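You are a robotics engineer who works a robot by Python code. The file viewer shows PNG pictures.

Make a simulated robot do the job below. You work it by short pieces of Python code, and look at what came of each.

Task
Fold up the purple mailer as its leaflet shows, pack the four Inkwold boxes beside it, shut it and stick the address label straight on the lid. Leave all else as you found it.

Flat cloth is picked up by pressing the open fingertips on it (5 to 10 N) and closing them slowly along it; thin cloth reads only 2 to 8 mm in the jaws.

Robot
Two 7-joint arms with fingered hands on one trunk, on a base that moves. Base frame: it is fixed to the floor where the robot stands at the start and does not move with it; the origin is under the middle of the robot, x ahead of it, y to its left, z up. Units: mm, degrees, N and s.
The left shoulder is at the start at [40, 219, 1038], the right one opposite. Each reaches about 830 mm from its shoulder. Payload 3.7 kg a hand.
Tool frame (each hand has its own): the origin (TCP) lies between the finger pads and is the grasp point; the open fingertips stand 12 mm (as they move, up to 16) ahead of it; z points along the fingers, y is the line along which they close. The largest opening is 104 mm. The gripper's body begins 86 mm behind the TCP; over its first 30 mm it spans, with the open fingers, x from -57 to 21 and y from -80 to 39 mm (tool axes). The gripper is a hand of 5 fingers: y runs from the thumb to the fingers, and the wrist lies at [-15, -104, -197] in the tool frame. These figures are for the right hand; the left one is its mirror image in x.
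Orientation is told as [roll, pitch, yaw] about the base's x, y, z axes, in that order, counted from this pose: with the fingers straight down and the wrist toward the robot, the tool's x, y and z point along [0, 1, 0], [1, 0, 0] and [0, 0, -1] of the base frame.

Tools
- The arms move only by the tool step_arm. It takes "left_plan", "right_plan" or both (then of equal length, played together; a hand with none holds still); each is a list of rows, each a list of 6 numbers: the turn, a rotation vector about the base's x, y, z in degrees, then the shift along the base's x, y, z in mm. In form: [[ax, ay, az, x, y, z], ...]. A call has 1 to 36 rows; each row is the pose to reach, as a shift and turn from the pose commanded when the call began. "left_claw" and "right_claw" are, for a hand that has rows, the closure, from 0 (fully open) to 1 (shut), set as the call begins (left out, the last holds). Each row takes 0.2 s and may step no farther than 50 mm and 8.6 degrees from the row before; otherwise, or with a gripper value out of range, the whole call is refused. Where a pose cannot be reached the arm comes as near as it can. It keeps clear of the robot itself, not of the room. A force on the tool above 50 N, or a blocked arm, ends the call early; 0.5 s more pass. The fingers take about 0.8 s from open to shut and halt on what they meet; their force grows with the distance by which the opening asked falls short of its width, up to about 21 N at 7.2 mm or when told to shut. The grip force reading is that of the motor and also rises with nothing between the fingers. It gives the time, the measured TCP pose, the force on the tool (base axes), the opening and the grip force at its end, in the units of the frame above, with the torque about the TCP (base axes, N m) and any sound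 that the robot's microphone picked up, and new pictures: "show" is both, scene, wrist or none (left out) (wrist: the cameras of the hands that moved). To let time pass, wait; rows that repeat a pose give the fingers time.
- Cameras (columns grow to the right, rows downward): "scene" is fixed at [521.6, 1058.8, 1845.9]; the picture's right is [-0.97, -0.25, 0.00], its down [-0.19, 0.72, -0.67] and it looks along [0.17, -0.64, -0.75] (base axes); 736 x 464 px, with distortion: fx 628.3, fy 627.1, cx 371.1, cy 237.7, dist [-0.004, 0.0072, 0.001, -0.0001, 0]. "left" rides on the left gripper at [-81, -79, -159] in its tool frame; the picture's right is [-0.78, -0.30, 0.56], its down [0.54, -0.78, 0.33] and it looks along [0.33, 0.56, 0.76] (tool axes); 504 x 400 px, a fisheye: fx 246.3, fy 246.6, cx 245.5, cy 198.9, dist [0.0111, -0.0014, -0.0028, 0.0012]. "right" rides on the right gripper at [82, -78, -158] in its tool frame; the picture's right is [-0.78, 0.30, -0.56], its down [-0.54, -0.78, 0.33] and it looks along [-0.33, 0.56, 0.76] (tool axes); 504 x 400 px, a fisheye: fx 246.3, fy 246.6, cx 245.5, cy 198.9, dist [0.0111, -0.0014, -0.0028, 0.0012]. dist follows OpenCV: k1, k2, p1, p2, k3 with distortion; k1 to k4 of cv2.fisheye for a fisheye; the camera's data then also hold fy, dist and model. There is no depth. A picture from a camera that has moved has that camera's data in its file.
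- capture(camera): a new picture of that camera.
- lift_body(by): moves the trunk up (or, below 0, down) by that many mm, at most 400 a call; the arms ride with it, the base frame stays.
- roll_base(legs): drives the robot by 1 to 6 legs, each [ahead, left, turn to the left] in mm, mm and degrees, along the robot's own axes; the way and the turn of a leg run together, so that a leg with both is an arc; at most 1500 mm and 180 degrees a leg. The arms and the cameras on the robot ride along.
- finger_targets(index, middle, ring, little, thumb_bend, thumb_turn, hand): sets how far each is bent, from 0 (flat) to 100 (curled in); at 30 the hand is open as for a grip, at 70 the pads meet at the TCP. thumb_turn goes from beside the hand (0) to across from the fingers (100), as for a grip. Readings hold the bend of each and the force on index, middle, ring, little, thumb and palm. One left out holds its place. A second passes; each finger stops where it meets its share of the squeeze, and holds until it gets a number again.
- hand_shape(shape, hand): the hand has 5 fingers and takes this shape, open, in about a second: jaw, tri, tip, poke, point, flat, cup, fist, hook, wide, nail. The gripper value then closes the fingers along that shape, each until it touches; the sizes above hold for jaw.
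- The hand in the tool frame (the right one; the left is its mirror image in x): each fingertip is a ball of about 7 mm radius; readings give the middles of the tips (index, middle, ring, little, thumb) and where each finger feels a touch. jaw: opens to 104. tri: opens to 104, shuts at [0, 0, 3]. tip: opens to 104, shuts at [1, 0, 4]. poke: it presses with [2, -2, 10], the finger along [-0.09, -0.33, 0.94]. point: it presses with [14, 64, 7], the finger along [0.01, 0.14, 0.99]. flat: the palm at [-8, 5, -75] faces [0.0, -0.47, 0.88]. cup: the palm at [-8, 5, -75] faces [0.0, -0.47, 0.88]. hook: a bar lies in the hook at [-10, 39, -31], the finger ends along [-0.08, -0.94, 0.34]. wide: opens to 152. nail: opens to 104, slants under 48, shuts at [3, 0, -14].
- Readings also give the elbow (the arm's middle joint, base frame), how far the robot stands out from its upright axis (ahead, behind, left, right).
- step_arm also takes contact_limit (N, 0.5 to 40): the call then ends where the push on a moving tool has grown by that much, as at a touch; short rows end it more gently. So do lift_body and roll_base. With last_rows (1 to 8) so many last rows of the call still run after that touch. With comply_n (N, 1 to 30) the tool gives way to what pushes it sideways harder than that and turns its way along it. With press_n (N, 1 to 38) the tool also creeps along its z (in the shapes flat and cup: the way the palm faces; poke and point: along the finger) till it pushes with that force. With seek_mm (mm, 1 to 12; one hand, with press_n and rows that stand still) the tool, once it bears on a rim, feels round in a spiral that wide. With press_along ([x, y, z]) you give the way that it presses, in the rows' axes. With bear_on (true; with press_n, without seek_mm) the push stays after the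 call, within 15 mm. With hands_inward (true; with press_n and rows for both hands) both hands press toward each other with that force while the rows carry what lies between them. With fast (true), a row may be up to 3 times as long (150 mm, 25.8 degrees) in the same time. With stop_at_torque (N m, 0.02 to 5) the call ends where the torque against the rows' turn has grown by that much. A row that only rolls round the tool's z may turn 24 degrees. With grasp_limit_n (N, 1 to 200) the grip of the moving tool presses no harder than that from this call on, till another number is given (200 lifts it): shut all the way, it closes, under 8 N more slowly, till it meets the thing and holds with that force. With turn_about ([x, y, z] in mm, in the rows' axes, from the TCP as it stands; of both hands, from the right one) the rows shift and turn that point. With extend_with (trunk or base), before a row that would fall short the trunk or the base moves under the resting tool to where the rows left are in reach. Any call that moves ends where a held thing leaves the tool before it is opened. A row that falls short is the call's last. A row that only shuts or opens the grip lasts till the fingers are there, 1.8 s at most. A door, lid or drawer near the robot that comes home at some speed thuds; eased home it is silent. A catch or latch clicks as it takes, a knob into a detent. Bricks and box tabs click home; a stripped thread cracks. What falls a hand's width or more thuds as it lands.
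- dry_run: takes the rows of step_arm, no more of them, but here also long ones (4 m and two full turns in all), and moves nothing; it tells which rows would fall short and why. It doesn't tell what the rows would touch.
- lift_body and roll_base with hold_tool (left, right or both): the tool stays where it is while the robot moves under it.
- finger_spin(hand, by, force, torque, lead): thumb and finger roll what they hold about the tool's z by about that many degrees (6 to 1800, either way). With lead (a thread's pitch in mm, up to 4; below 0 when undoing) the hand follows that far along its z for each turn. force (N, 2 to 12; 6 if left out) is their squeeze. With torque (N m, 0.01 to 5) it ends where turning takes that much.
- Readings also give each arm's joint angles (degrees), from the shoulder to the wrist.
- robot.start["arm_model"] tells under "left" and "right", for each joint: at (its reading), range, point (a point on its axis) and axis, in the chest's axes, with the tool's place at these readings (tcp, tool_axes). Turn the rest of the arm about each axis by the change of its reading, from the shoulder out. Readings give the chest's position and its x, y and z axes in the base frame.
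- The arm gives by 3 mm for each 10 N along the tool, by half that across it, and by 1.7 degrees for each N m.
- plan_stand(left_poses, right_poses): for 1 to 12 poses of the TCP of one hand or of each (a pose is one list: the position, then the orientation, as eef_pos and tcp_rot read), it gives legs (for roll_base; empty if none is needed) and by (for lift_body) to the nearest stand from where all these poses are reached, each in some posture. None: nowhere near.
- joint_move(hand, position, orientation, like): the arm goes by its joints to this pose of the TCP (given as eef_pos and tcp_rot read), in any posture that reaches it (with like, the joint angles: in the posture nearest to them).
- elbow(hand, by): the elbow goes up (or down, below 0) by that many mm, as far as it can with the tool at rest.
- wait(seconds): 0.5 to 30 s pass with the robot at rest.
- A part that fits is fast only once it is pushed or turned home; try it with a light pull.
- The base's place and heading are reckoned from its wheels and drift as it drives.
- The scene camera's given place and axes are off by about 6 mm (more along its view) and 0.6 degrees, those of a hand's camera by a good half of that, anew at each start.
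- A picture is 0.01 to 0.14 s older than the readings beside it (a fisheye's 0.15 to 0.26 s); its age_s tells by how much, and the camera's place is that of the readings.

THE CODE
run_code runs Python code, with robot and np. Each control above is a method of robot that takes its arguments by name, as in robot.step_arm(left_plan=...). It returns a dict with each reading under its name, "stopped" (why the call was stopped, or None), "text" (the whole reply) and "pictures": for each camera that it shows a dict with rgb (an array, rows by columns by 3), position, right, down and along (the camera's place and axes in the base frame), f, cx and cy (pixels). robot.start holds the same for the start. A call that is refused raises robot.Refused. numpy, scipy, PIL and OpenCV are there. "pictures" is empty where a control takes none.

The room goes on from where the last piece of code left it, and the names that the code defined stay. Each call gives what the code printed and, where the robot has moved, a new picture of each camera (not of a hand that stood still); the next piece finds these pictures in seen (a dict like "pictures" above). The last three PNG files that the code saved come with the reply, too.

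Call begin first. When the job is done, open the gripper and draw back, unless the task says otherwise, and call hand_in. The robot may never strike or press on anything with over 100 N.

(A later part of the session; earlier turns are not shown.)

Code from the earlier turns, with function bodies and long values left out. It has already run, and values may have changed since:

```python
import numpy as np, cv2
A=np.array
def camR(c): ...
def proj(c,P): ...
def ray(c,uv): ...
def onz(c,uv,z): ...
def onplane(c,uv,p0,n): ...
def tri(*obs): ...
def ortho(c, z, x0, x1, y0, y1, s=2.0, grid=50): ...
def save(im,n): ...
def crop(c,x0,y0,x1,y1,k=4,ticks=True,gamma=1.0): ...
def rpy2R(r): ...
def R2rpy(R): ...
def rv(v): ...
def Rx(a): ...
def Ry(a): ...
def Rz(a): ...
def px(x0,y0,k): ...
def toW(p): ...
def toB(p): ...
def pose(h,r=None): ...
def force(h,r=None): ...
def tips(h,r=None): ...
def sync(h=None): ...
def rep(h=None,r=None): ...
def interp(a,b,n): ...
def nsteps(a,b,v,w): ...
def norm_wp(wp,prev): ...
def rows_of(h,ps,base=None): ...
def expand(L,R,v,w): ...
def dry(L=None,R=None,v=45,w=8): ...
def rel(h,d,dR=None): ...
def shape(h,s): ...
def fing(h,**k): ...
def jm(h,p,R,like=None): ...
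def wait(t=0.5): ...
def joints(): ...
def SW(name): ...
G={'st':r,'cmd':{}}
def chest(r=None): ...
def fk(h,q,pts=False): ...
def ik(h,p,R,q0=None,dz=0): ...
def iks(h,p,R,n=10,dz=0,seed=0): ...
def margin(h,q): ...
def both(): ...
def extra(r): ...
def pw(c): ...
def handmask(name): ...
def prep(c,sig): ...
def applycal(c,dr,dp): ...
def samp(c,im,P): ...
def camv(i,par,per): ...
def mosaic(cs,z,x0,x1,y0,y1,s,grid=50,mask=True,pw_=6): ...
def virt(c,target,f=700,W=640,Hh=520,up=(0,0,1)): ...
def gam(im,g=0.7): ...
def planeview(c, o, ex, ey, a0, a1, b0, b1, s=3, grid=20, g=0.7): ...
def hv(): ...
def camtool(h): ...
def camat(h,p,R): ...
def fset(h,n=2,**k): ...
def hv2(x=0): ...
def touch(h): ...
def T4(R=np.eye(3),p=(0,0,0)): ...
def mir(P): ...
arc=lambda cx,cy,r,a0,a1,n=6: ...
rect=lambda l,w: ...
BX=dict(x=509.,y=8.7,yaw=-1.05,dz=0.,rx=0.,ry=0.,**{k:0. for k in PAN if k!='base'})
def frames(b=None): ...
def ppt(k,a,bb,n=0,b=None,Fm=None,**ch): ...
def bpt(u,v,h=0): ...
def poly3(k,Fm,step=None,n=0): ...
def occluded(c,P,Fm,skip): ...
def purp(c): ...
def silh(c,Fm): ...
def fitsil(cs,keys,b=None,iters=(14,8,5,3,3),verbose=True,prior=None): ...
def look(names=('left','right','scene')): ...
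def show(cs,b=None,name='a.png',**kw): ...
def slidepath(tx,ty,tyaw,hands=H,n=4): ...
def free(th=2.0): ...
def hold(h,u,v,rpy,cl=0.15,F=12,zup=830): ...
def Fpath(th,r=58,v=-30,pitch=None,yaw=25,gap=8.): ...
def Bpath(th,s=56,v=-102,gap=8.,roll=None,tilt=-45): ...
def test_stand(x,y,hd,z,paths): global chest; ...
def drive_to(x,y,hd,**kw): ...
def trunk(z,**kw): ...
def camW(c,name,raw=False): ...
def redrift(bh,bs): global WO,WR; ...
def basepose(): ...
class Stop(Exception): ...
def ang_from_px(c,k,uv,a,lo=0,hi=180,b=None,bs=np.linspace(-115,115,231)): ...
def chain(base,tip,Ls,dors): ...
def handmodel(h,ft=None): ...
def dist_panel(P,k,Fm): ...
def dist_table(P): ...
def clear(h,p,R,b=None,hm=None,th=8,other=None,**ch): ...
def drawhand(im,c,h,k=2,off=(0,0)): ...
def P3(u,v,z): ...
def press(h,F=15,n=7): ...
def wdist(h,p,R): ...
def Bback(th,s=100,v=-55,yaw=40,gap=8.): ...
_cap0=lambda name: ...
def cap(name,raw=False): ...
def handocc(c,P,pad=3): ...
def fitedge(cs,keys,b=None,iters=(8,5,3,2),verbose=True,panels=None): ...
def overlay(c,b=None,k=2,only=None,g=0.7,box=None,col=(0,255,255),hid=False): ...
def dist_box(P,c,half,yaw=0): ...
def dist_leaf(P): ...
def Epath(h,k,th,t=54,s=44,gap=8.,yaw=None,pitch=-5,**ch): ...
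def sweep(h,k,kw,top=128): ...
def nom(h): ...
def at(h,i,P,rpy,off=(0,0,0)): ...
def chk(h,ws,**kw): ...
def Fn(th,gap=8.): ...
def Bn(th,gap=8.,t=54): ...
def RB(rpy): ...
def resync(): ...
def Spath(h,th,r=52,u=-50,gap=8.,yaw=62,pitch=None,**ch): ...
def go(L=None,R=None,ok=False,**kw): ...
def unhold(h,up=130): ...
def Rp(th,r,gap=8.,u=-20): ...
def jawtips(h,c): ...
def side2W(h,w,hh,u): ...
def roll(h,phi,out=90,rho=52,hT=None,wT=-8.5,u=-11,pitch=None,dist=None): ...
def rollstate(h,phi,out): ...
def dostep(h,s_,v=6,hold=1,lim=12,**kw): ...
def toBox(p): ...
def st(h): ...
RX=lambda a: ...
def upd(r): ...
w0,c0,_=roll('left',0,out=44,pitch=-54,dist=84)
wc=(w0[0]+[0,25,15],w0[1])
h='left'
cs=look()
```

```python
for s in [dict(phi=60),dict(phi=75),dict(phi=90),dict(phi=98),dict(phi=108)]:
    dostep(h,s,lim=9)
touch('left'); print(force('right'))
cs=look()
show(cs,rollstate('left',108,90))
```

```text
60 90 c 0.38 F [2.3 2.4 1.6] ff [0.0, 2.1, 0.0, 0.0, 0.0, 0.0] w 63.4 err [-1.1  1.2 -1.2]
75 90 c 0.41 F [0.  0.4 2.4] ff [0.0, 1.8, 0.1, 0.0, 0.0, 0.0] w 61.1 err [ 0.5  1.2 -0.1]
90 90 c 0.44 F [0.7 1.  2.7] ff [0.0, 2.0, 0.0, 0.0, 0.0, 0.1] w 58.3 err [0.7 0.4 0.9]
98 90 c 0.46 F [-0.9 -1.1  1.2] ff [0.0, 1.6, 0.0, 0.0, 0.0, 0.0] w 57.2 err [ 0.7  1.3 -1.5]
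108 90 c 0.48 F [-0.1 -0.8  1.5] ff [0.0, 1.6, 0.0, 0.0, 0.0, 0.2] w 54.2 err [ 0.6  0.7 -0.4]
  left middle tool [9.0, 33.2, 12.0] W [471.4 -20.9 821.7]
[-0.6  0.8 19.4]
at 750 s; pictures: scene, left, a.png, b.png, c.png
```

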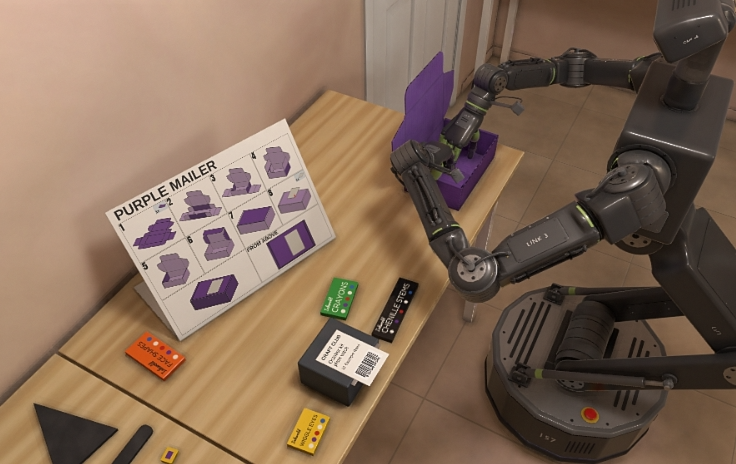

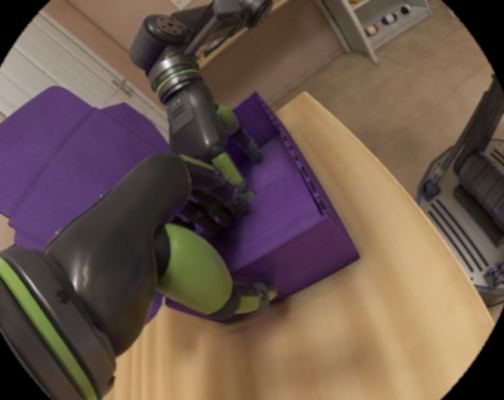

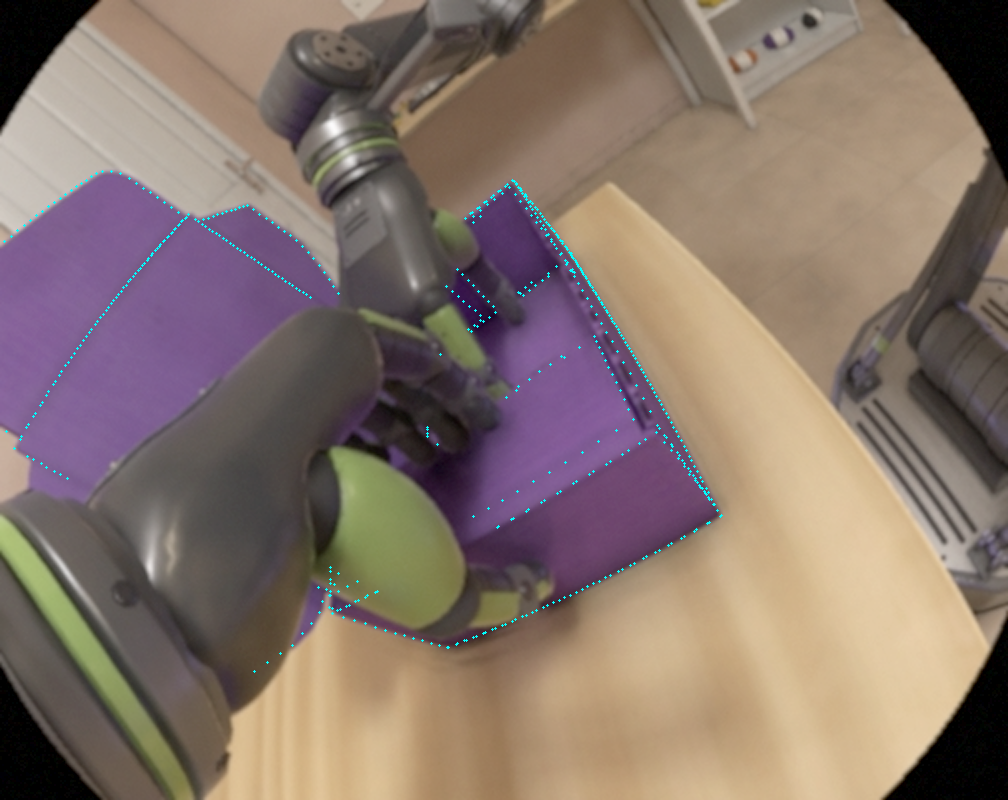

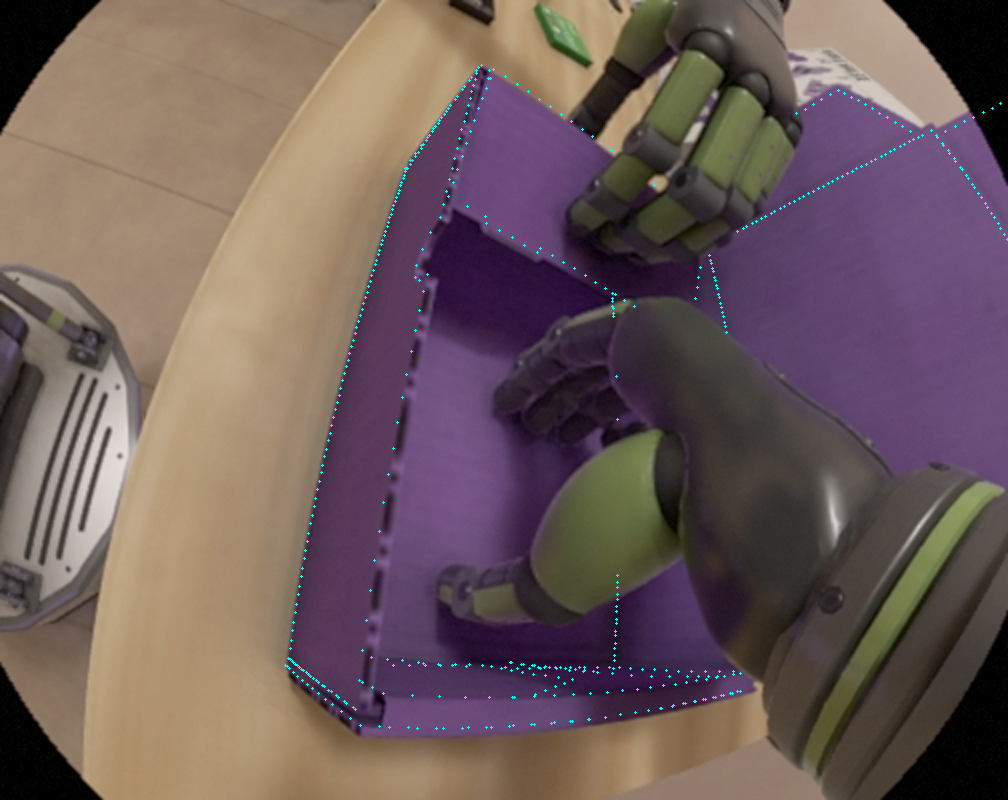

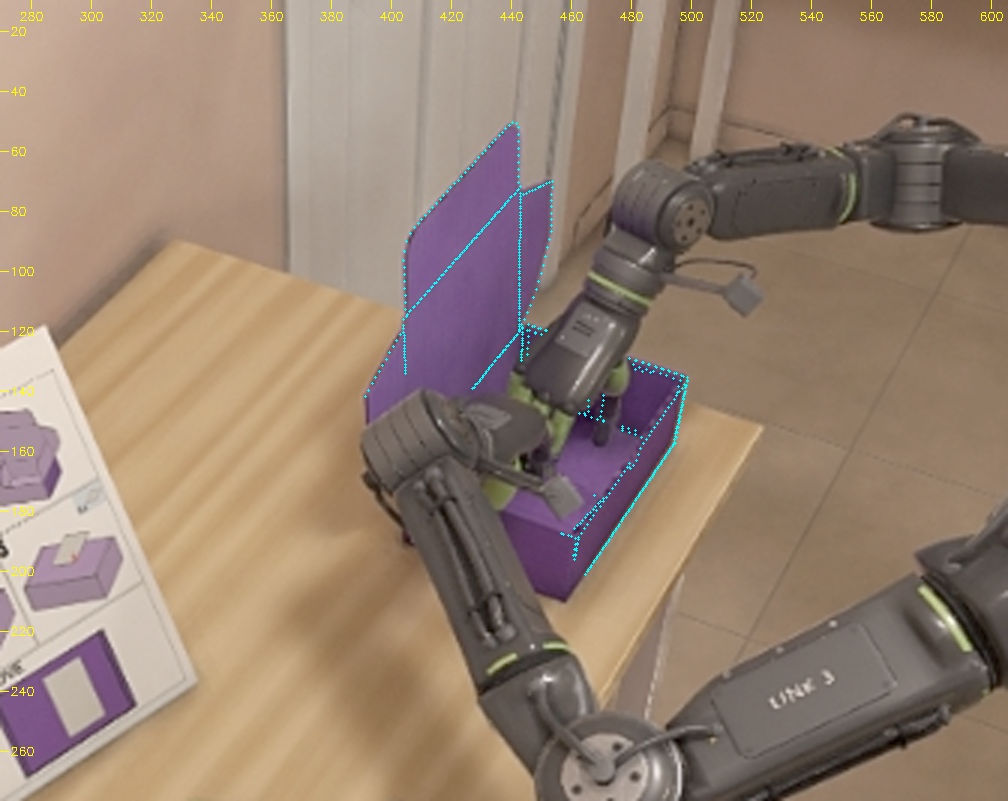

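```python
for s in [dict(phi=120),dict(phi=130,hT=44),dict(phi=140,hT=37),dict(phi=150,hT=31),dict(phi=158,hT=27,wT=-9.5)]:
    dostep(h,s,lim=9)
touch('left'); print(force('right'))
print([toBox(t).round(1).tolist() for t in tips('left')])
cs=look()
v=virt(cs[1],bpt(-10,105,20),f=1100,W=900,Hh=640)
save(crop(v,0,0,900,640,k=1,ticks=False,gamma=0.55),'a.png')
save(overlay(v,rollstate('left',158,90),k=1,g=0.55),'b.png')
```

```text
120 90 c 0.52 F [-0.4 -1.2  1.3] ff [0.2, 2.1, 0.0, 0.0, 0.0, 0.1] w 49.4 err [1.  0.3 0. ]
130 90 c 0.56 F [ 0.7 -0.4  2.5] ff [1.1, 1.0, 0.0, 0.0, 0.1, 0.0] w 45.2 err [ 0.5 -0.1 -0.2]
140 90 c 0.61 F [ 0.3 -0.4  2.5] ff [1.6, 0.5, 0.5, 0.0, 0.7, 0.1] w 36.8 err [1.8 0.5 0.6]
150 90 c 0.68 F [1.3 0.5 3.4] ff [2.1, 0.4, 0.0, 0.1, 2.4, 0.1] w 29.6 err [-0.1  2.5 -0.9]
158 90 c 0.73 F [-0.1 -2.4  2.6] ff [1.4, 0.9, 0.0, 0.1, 0.0, 0.1] w 28.4 err [0.8 0.9 0.3]
  left index tool [-5.9, 15.7, 5.7] W [457.9  10.7 788.7]
  left middle tool [10.8, 15.5, 5.8] W [474.6  10.3 788.7]
[-0.6  0.5 18.2]
[[-16.4, 83.5, 28.9], [0.3, 83.1, 29.0], [16.7, 83.2, 33.2], [32.5, 85.4, 45.6], [-10.6, 125.1, 29.6]]
at 755 s; pictures: scene, left, a.png, b.png
```

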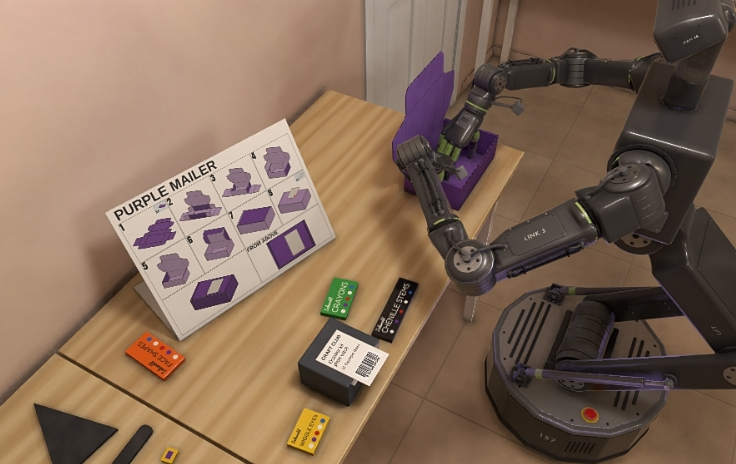

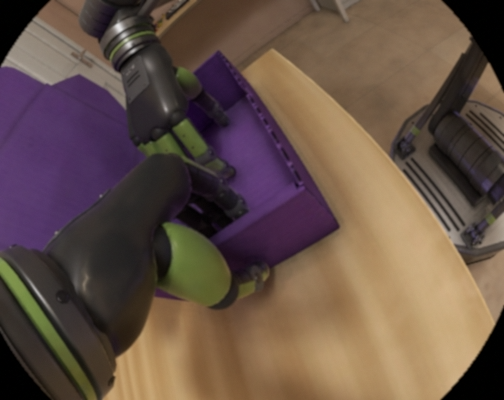

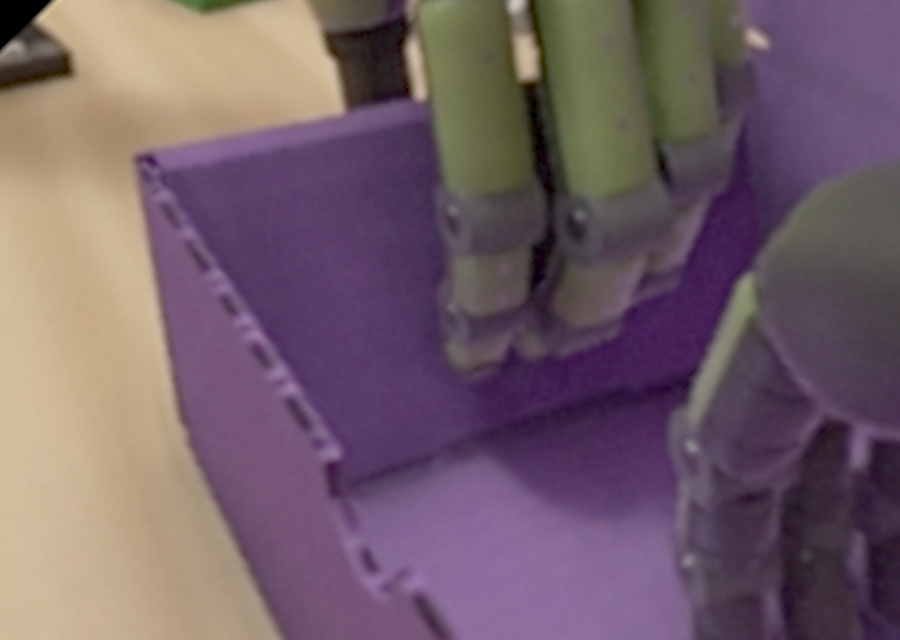

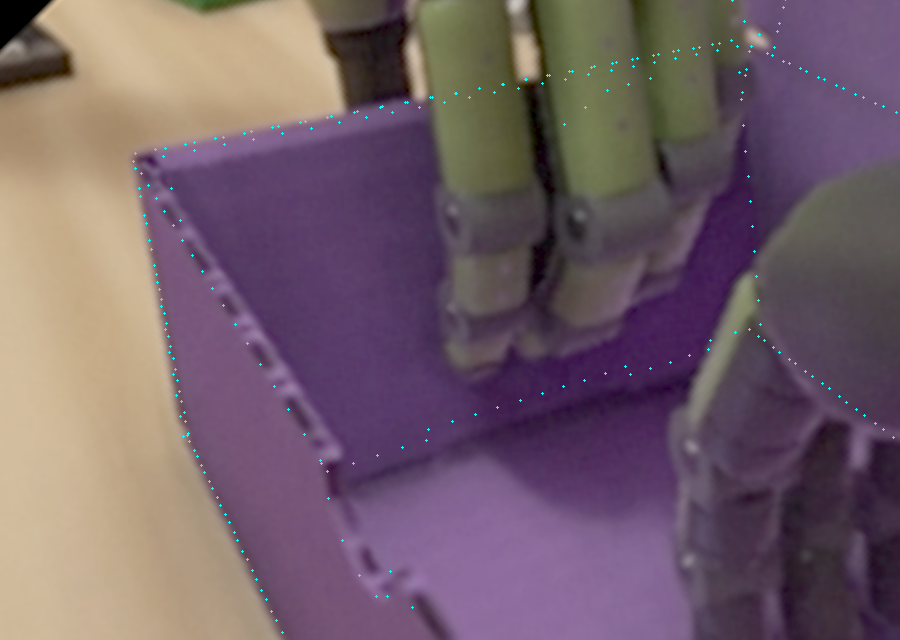

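```python
def pinch(h,T,F,u=-11,extra_c=0):
    T=A(T,float);F=A(F,float);D=F-T; dist=np.linalg.norm(D); pitch=-np.degrees(np.arctan2(D[1],D[0]))
    e=D/dist; zt=A([e[1],-e[0]]); M=F-e*dist/2-zt*3.5
    c=float(np.clip((59-dist/2)/51.5+extra_c,0,1))
    return (side2W(h,M[0],M[1],u),RB([0,pitch,-90 if h=='left' else 90])),c,pitch
def pstep(T,F,h='left',lim=9,**kw):
    w_,c,pt=pinch(h,T,F,**kw)
    go(L=[w_],lc=c,v=4,w=2,hold=2,quiet=True); r=G['st']
    tp=[toBox(t).round(1).tolist() for t in tips(h)]
    print('c',round(c,2),'pt',round(pt),'F',force(h),'ff',r[h+'_finger forces'],'w',r[h+'_gripper_width'],tp[0][1:],tp[4][1:])
    if np.linalg.norm(force(h))>lim: raise Stop('force')
print(toBox(side2W('left',0,0,-11)),toBox(side2W('left',10,10,-11)))
for T,F in [((-9,29),(30,31)),((-8.5,29),(26,32.5)),((-8,29),(22,34)),((-8,29),(18,35))]:
    pstep(T,F)
cs=look()
v=virt(cs[1],bpt(-10,105,20),f=1100,W=900,Hh=640)
save(overlay(v,rollstate('left',180,90),k=1,g=0.55),'b.png')
```

```text
[-11. 116.   0.] [-11. 106.  10.]
c 0.77 pt -3 F [-0.9 -1.9  1.4] ff [2.1, 1.8, 1.2, 0.0, 3.3, 0.0] w 24.5 [85.7, 28.8] [122.1, 28.3]
c 0.81 pt -6 F [-0.8 -2.7  0.1] ff [4.3, 2.6, 1.3, 0.1, 6.5, 0.1] w 22.2 [88.3, 30.3] [122.2, 29.1]
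c 0.85 pt -9 F [ 0.6 -5.3 -2.7] ff [7.4, 4.3, 2.5, 1.0, 11.1, 0.1] w 20.1 [91.0, 33.6] [123.0, 30.0]
c 0.89 pt -13 F [-0.1 -4.1 -2.5] ff [8.3, 4.6, 2.6, 2.1, 13.8, 0.0] w 17.4 [94.7, 33.3] [121.5, 30.2]
at 760 s; pictures: scene, left, b.png
```

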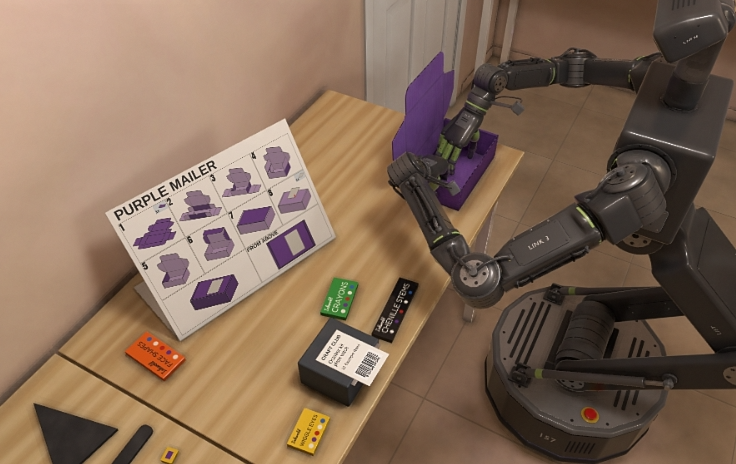

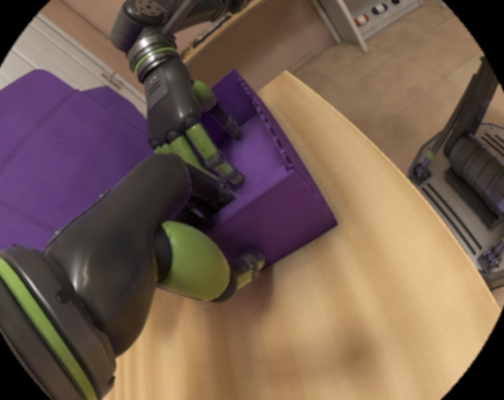

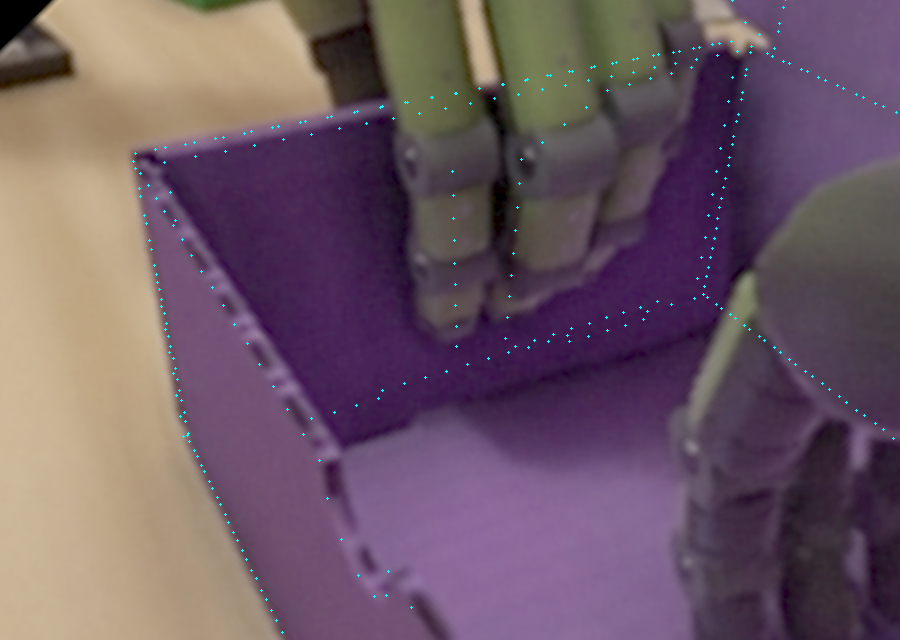

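```python
for T,F,e in [((-8,29),(15.5,35.5),0.0),((-8,29),(13.5,35.5),0.04),((-8,29),(12.5,35.5),0.08)]:
    pstep(T,F,extra_c=e)
    if G['st']['left_gripper_width']<8: break
print(force('right'))
cs=look()
v=virt(cs[1],bpt(-10,105,20),f=1100,W=900,Hh=640)
save(overlay(v,rollstate('left',180,90),k=1,g=0.55),'b.png')
```

```text
c 0.91 pt -15 F [-0.5 -5.1 -2.9] ff [9.2, 4.9, 2.0, 3.0, 14.7, 0.0] w 16.1 [97.5, 31.7] [121.8, 28.2]
c 0.97 pt -17 F [-1.4 -4.3 -4.4] ff [8.9, 4.6, 1.8, 3.6, 14.1, 0.1] w 15.4 [98.7, 33.2] [120.6, 28.7]
c 1.0 pt -18 F [ 0.2 -5.3 -4. ] ff [9.1, 5.1, 1.6, 3.9, 14.2, 0.0] w 13.5 [98.4, 32.9] [121.0, 28.8]
[-0.2  2.1 19. ]
at 762 s; pictures: scene, left, b.png
```

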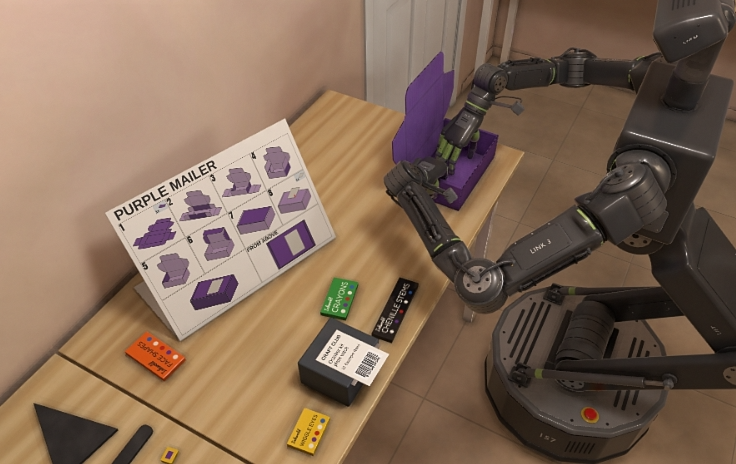

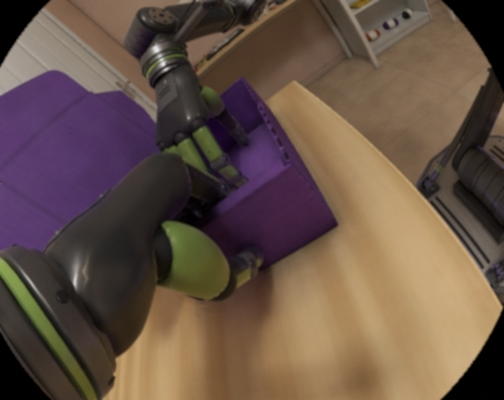

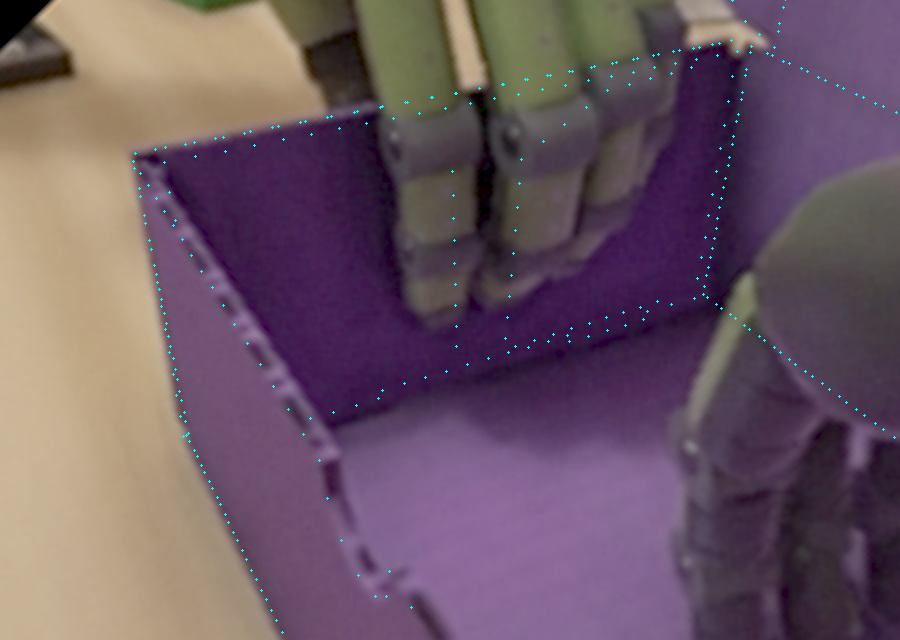

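```python
for i in range(5):
    r=go(L=[rel('left',[0,1.3,0.2])],v=4,hold=2,quiet=True)
    tp=[toBox(t).round(1).tolist() for t in tips('left')]
    print(i,force('left'),r['left_gripper_width'],r['left_finger forces'],tp[0][1:],tp[4][1:],force('right'))
    if r['left_gripper_width']<7.8 or np.linalg.norm(force('left'))>10 or 'click' in r['text']: break
cs=look()
v=virt(cs[1],bpt(-10,105,20),f=1100,W=900,Hh=640)
save(overlay(v,rollstate('left',180,90),k=1,g=0.55),'b.png')
```

```text
0 [-1.2 -6.8 -3.9] 13.4 [8.9, 5.0, 1.6, 4.7, 13.4, 0.1] [100.8, 33.3] [121.8, 28.7] [-0.1  1.9 19.6]
1 [-0.2 -6.7 -4.5] 12.3 [8.8, 4.6, 1.2, 4.3, 12.5, 0.1] [103.4, 31.7] [122.0, 29.0] [-1.6  1.7 18.8]
2 [-2.  -7.2 -4.9] 11.1 [10.5, 4.2, 0.9, 5.2, 13.4, 0.0] [104.2, 33.2] [122.5, 30.1] [-2.1  3.3 19.5]
3 [-0.3 -6.7 -3.8] 11.0 [10.3, 4.5, 1.5, 4.7, 13.5, 0.0] [105.7, 32.8] [124.0, 29.7] [-0.   4.1 18.5]
4 [-1.5 -6.  -5. ] 8.0 [9.1, 5.2, 1.9, 5.8, 15.0, 0.0] [108.0, 33.9] [127.0, 29.8] [ 0.6  4.  18.5]
at 766 s; pictures: scene, left, b.png
```

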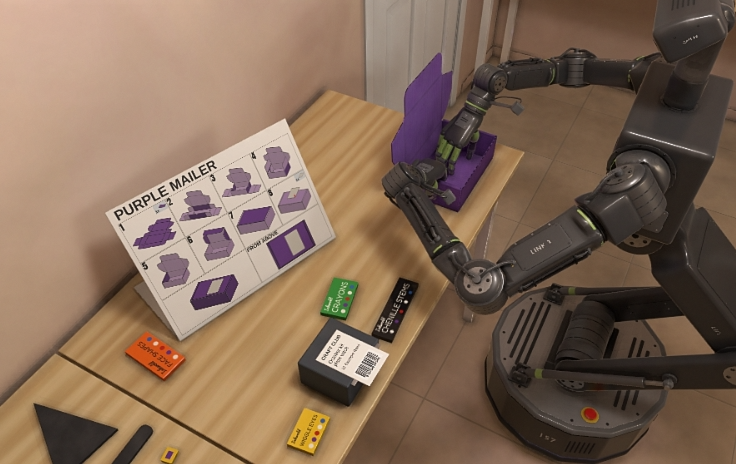

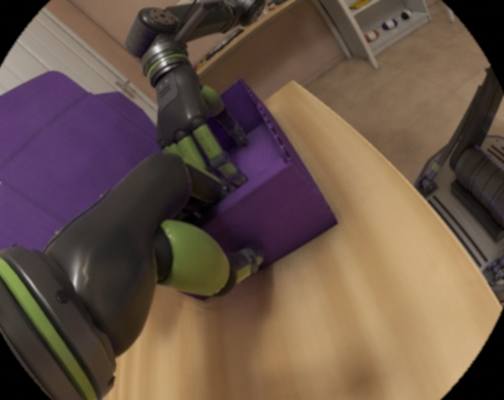

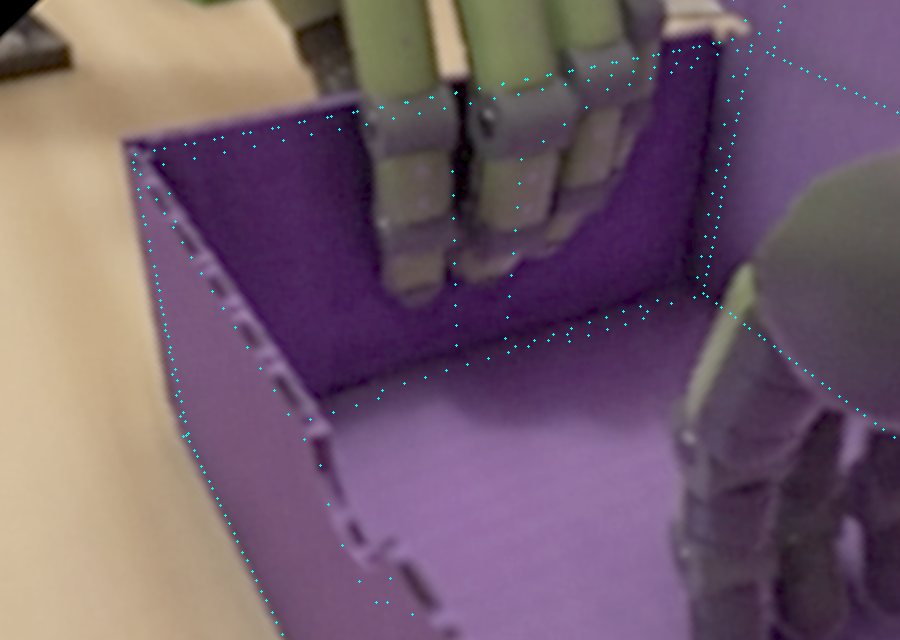

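```python
def info():
    r=G['st']; tp=[toBox(t).round(1).tolist() for t in tips('left')]
    print(force('left'),r['left_gripper_width'],r['left_finger forces'],tp[0][1:],tp[4][1:])
for i in range(4):
    f=force('left')
    r=go(L=[rel('left',[0,-0.8 if f[1]<-2.5 else 0,-0.3 if i<2 else -0.8])],v=4,hold=1,quiet=True); info()
    if 'click' in r['text']: break
cs=look()
v=virt(cs[1],bpt(-10,105,20),f=1100,W=900,Hh=640)
save(overlay(v,rollstate('left',180,90),k=1,g=0.55),'b.png')
```

```text
[-1.4 -6.7 -3.8] 7.6 [9.5, 5.3, 1.7, 5.7, 15.0, 0.0] [107.8, 33.6] [126.9, 29.8]
[-1.1 -4.6 -4. ] 7.6 [9.1, 4.9, 1.6, 5.4, 16.2, 0.0] [109.3, 32.9] [127.6, 29.5]
[-1.4 -2.4 -2.8] 7.5 [8.8, 4.5, 1.5, 5.1, 17.9, 0.1] [109.0, 32.9] [127.2, 29.5]
[-2.3 -1.2 -1.5] 7.5 [8.8, 4.5, 1.4, 5.2, 19.0, 0.0] [107.6, 31.9] [126.5, 28.7]
at 768 s; pictures: scene, b.png
```

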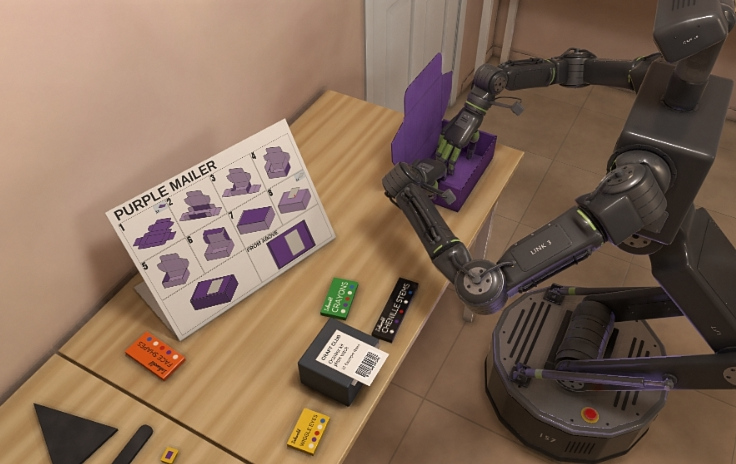

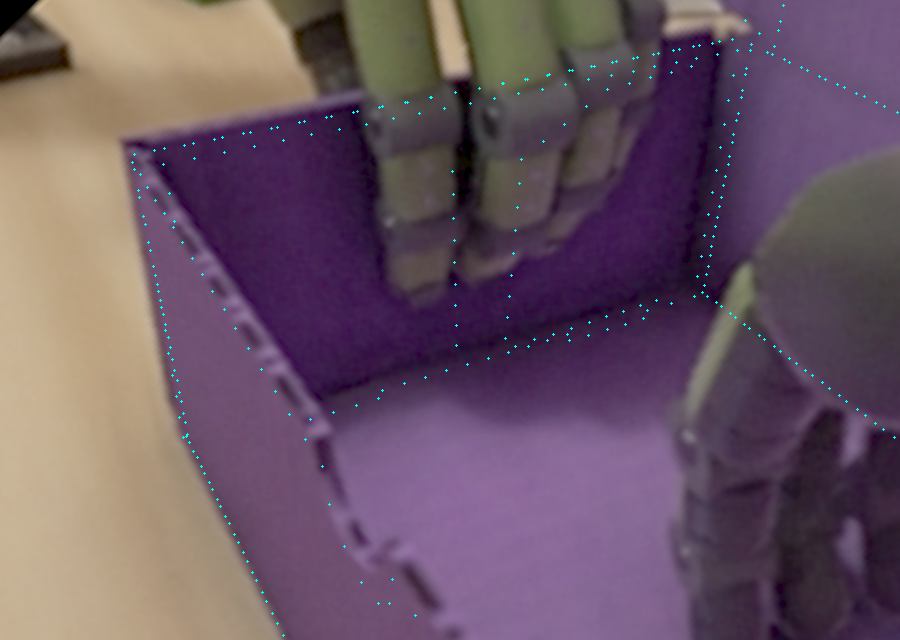

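```python
for i in range(7):
    f=force('left'); p,R=G['cmd']['left']
    d=A([0,-0.5 if f[1]<-2.5 else (0.5 if f[1]>2.5 else 0),-0.9 if f[2]<5 else 0])
    r=go(L=[(p+d,RX(2.5)@R)],v=4,w=2,hold=1,quiet=True); info()
    if 'click, click' in r['text']: break
cs=look()
v=virt(cs[1],bpt(-10,105,20),f=1100,W=900,Hh=640)
save(overlay(v,rollstate('left',180,90),k=1,g=0.55),'b.png')
```

```text
[-1.5 -1.8  0.1] 9.5 [8.7, 5.3, 1.4, 5.3, 18.8, 0.1] [107.2, 33.4] [126.0, 29.5]
[-2.3 -2.2 -0.4] 9.6 [8.8, 5.6, 1.4, 4.3, 17.5, 0.0] [107.1, 32.9] [126.0, 29.7]
[-1.3 -0.7  1.9] 9.5 [7.9, 5.3, 1.5, 3.0, 17.1, 0.0] [107.0, 32.3] [126.0, 30.0]
[-3.5 -1.9  4.5] 8.5 [8.5, 6.3, 1.8, 1.5, 15.3, 0.1] [106.6, 30.4] [126.2, 30.3]
[-4.1 -2.5  5.3] 8.4 [8.4, 6.0, 1.6, 1.7, 15.8, 0.1] [107.0, 30.5] [126.0, 30.5]
[-4.3 -2.2  6.2] 8.4 [8.6, 6.3, 1.5, 1.2, 15.4, 0.1] [108.5, 29.6] [127.5, 30.4]
[-3.3 -2.2  5.6] 8.3 [9.2, 6.3, 1.5, 0.8, 15.0, 0.1] [108.4, 29.1] [128.2, 31.1]
at 774 s; pictures: scene, left, b.png
```

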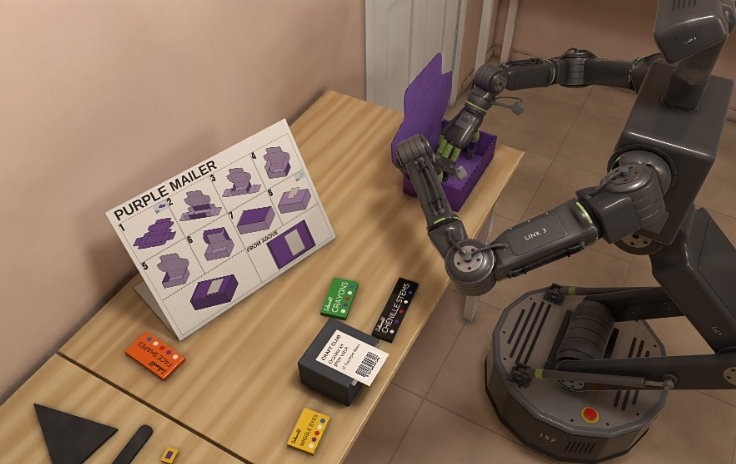

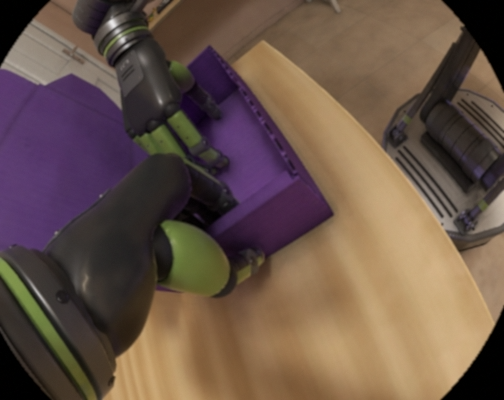

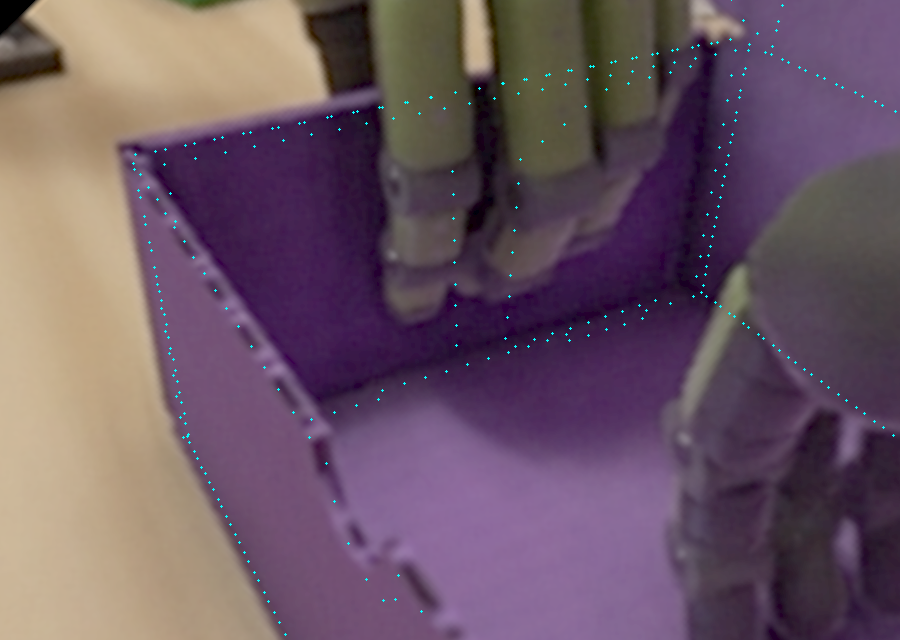

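```python
b0=rollstate('left',180,90); b0['y']+=5
b=fitedge(cs,['x','y','yaw','F','B','lid','L','R'],b=b0)
ims=[cap('right') for i in range(5)]
c=dict(ims[0]); c['rgb']=np.mean([i['rgb'].astype(float) for i in ims],0).astype(np.uint8)
v=virt(c,bpt(0,110,15),f=1500,W=900,Hh=640)
save(crop(v,0,0,900,640,k=1,ticks=False,gamma=0.5),'a.png')
save(overlay(v,b,k=1,g=0.5),'b.png')
save(overlay(cs[0],b,k=2),'c.png')
```

```text
efit x=471.4(0.1) y=-73.4(0.1) yaw=-0.9(0.1) F=89.5(0.2) B=89.0(0.3) lid=-3.8(0.5) L=89.4(0.2) R=88.7(0.1) med 0.47 n 837
at 774 s; pictures: a.png, b.png, c.png
```

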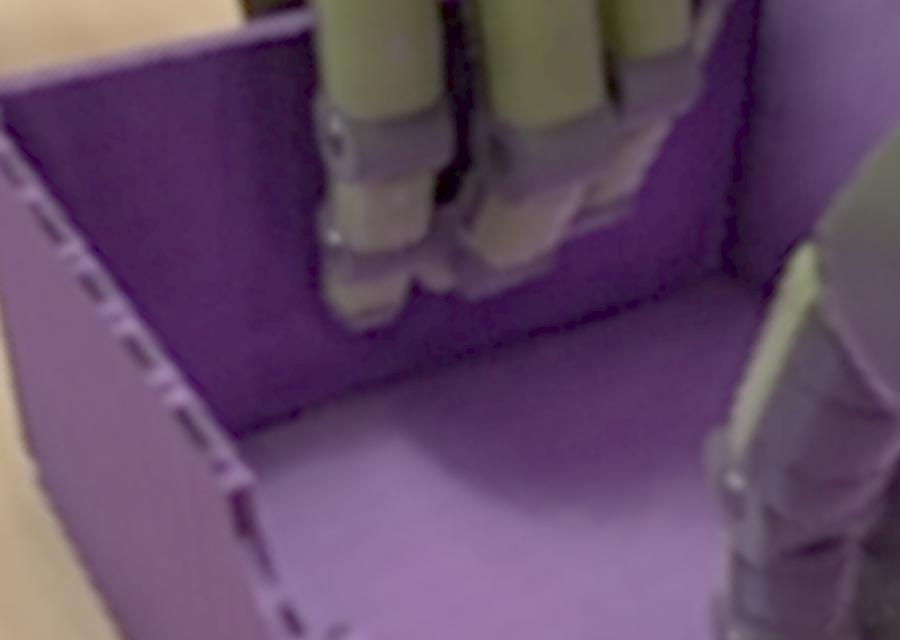

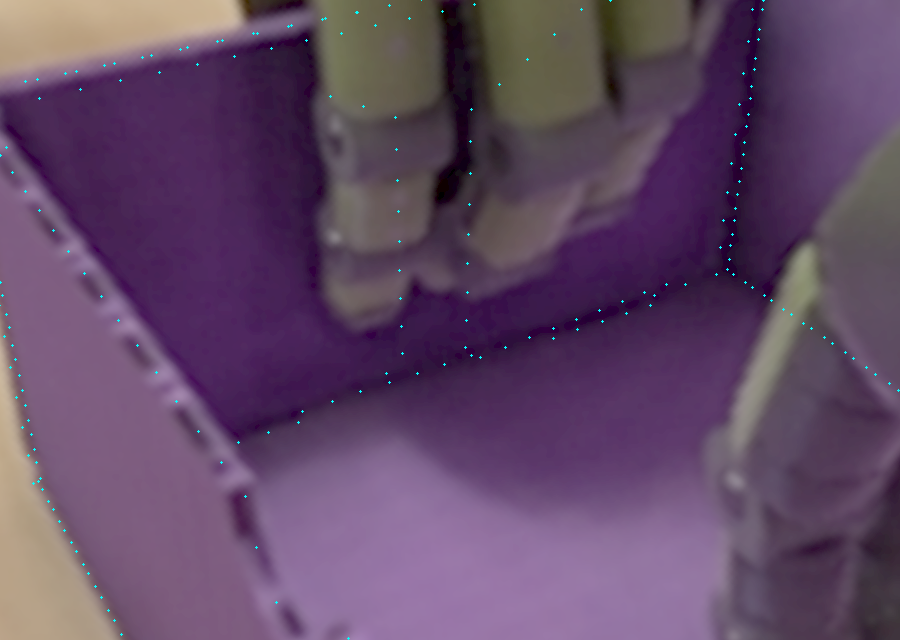

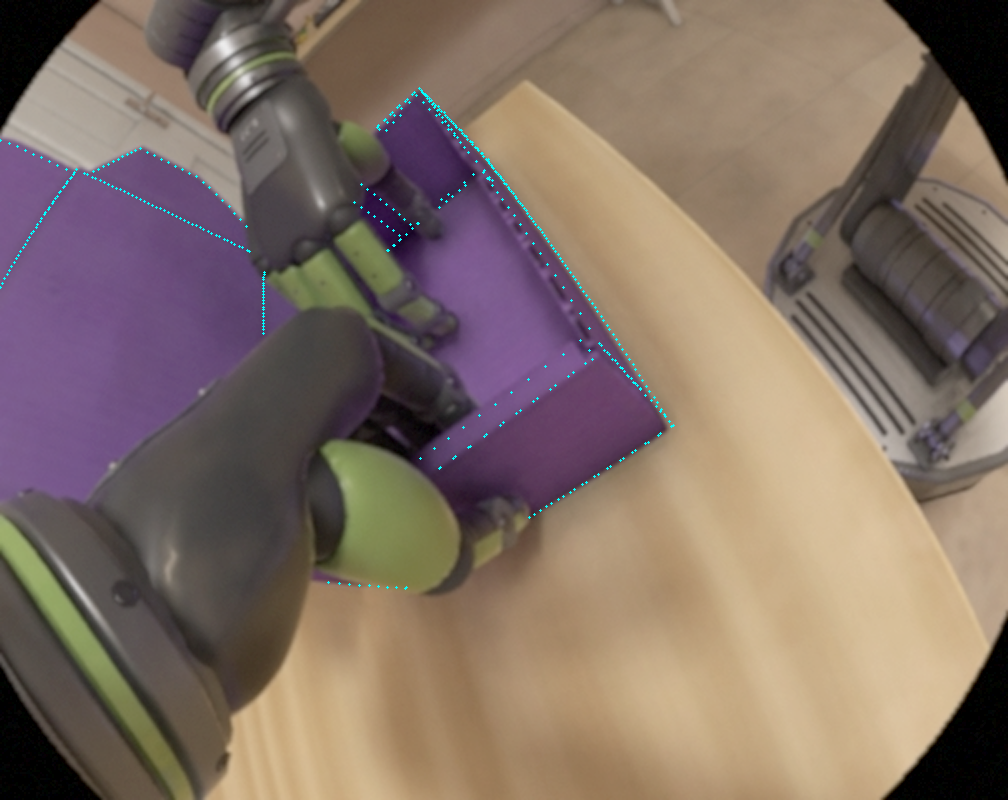

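```python
BX.update(x=b['x'],y=b['y'],yaw=b['yaw'],F=89.5,B=88.5,lid=-3.3,L=89.5,Lb=90,Li=90,R=89)
go(L=[rel('left',[0,0,2.5])],v=4,quiet=True); info()
go(L=[rel('left',[0,0,0])],lc=0.84,hold=3,quiet=True,ok=True); info(); sync('left')
w_,c,pt=pinch('left',(-11,17),(19,17),u=-8)
go(L=[w_],v=4,w=2,hold=1,quiet=True,ok=True); info()
w_,c,pt=pinch('left',(-7.5,17),(13,17),u=-8)
go(L=[w_],lc=1.0,v=4,w=2,hold=5,quiet=True); info(); touch('left')
cs=look()
v=virt(cs[1],bpt(0,110,15),f=1500,W=900,Hh=640)
save(overlay(v,k=1,g=0.5),'b.png')
```

```text
[-2.  -4.2  2.2] 8.2 [9.2, 6.3, 1.6, 1.1, 14.4, 0.1] [103.4, 29.3] [122.2, 30.1]
  !! heard: click, click
  >> heard: click, click
[ 0.4 -0.5  0.1] 17.2 [0.0, 0.0, 0.0, 0.0, 0.0, 0.0] [99.4, 28.3] [129.0, 29.2]
[0.3 0.2 0.6] 17.2 [0.0, 0.1, 0.1, 0.1, 0.0, 0.0] [96.8, 16.0] [126.5, 17.0]
[ 0.2 -2.6 -0.2] 5.9 [10.1, 5.2, 1.8, 4.0, 18.2, 0.0] [101.8, 15.3] [120.9, 17.6]
  left index tool [-5.8, 5.5, 4.1] W [459.6  32.9 777.3]
  left middle tool [11.1, 6.0, 3.8] W [476.5  32.1 777.6]
  left ring tool [27.9, 6.4, 0.0] W [493.3  31.4 781.3]
  left little tool [43.2, 5.5, -11.9] W [508.6  31.9 793.1]
  left thumb tool [-0.3, -5.0, 1.7] W [465.3  43.3 779.7]
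at 779 s; pictures: scene, left, b.png
```

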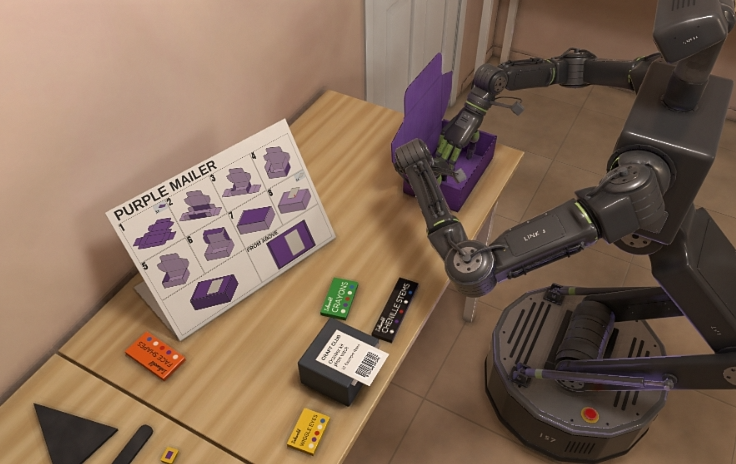

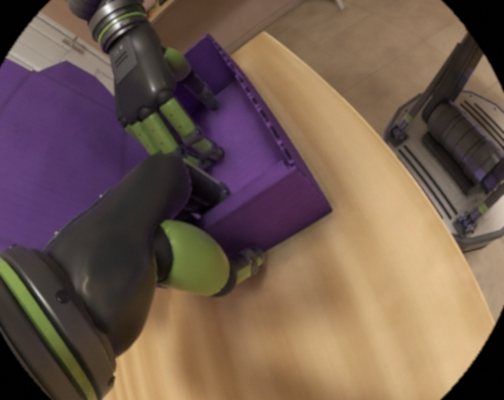

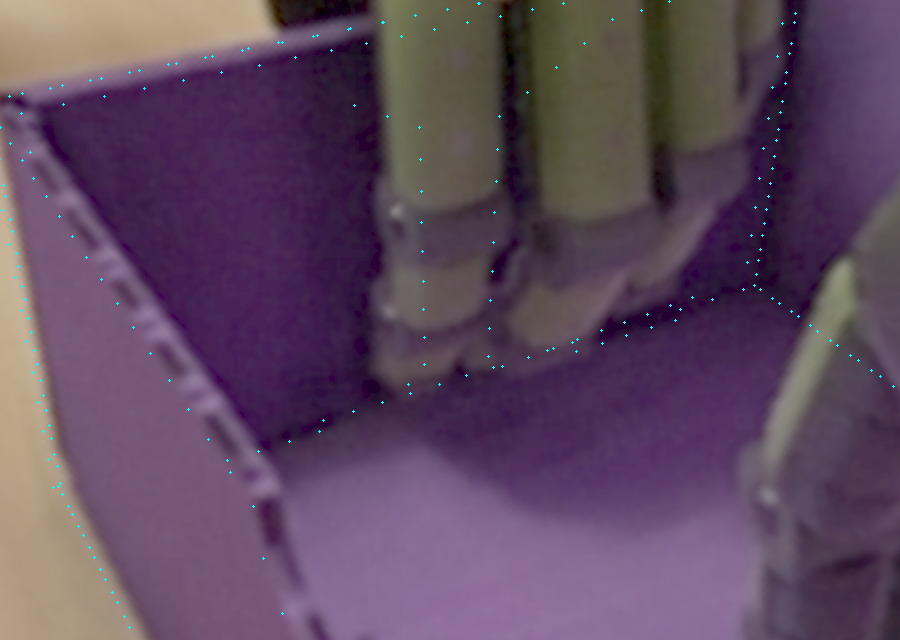

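```python
go(L=[rel('left',[0,0,0])],lc=0.7,hold=5,quiet=True,ok=True); info(); sync('left')
p,R=pose('left')
go(L=[(p+[0,1,30],None)],v=10,quiet=True,ok=True); info()
go(L=[(p+[0,10,100],None)],v=20,ok=True)
ims=[cap('right') for i in range(4)]
c=dict(ims[0]); c['rgb']=np.mean([i['rgb'].astype(float) for i in ims],0).astype(np.uint8)
v=virt(c,bpt(0,110,35),f=1300,W=900,Hh=640)
save(crop(v,0,0,900,640,k=1,ticks=False,gamma=0.5),'a.png')
save(overlay(v,k=1,g=0.5),'b.png')
```

```text
[0.4 0.6 0.8] 31.8 [0.1, 0.1, 0.1, 0.0, 0.0, 0.0] [90.0, 15.0] [136.4, 15.9]
[-0.6 -0.2 -0.6] 31.8 [0.0, 0.0, 0.0, 0.1, 0.0, 0.0] [91.2, 46.1] [137.6, 47.0]
L p [464.6  50.8 881. ] rpy [ -0.3   0.1 -90.6] F [-0.3 -0.2 -0.2] err [-2.   0.5  0.2] w 31.8 ff [0.0, 0.0, 0.1, 0.1, 0.0, 0.0]
at 784 s; pictures: scene, left, a.png, b.png
```

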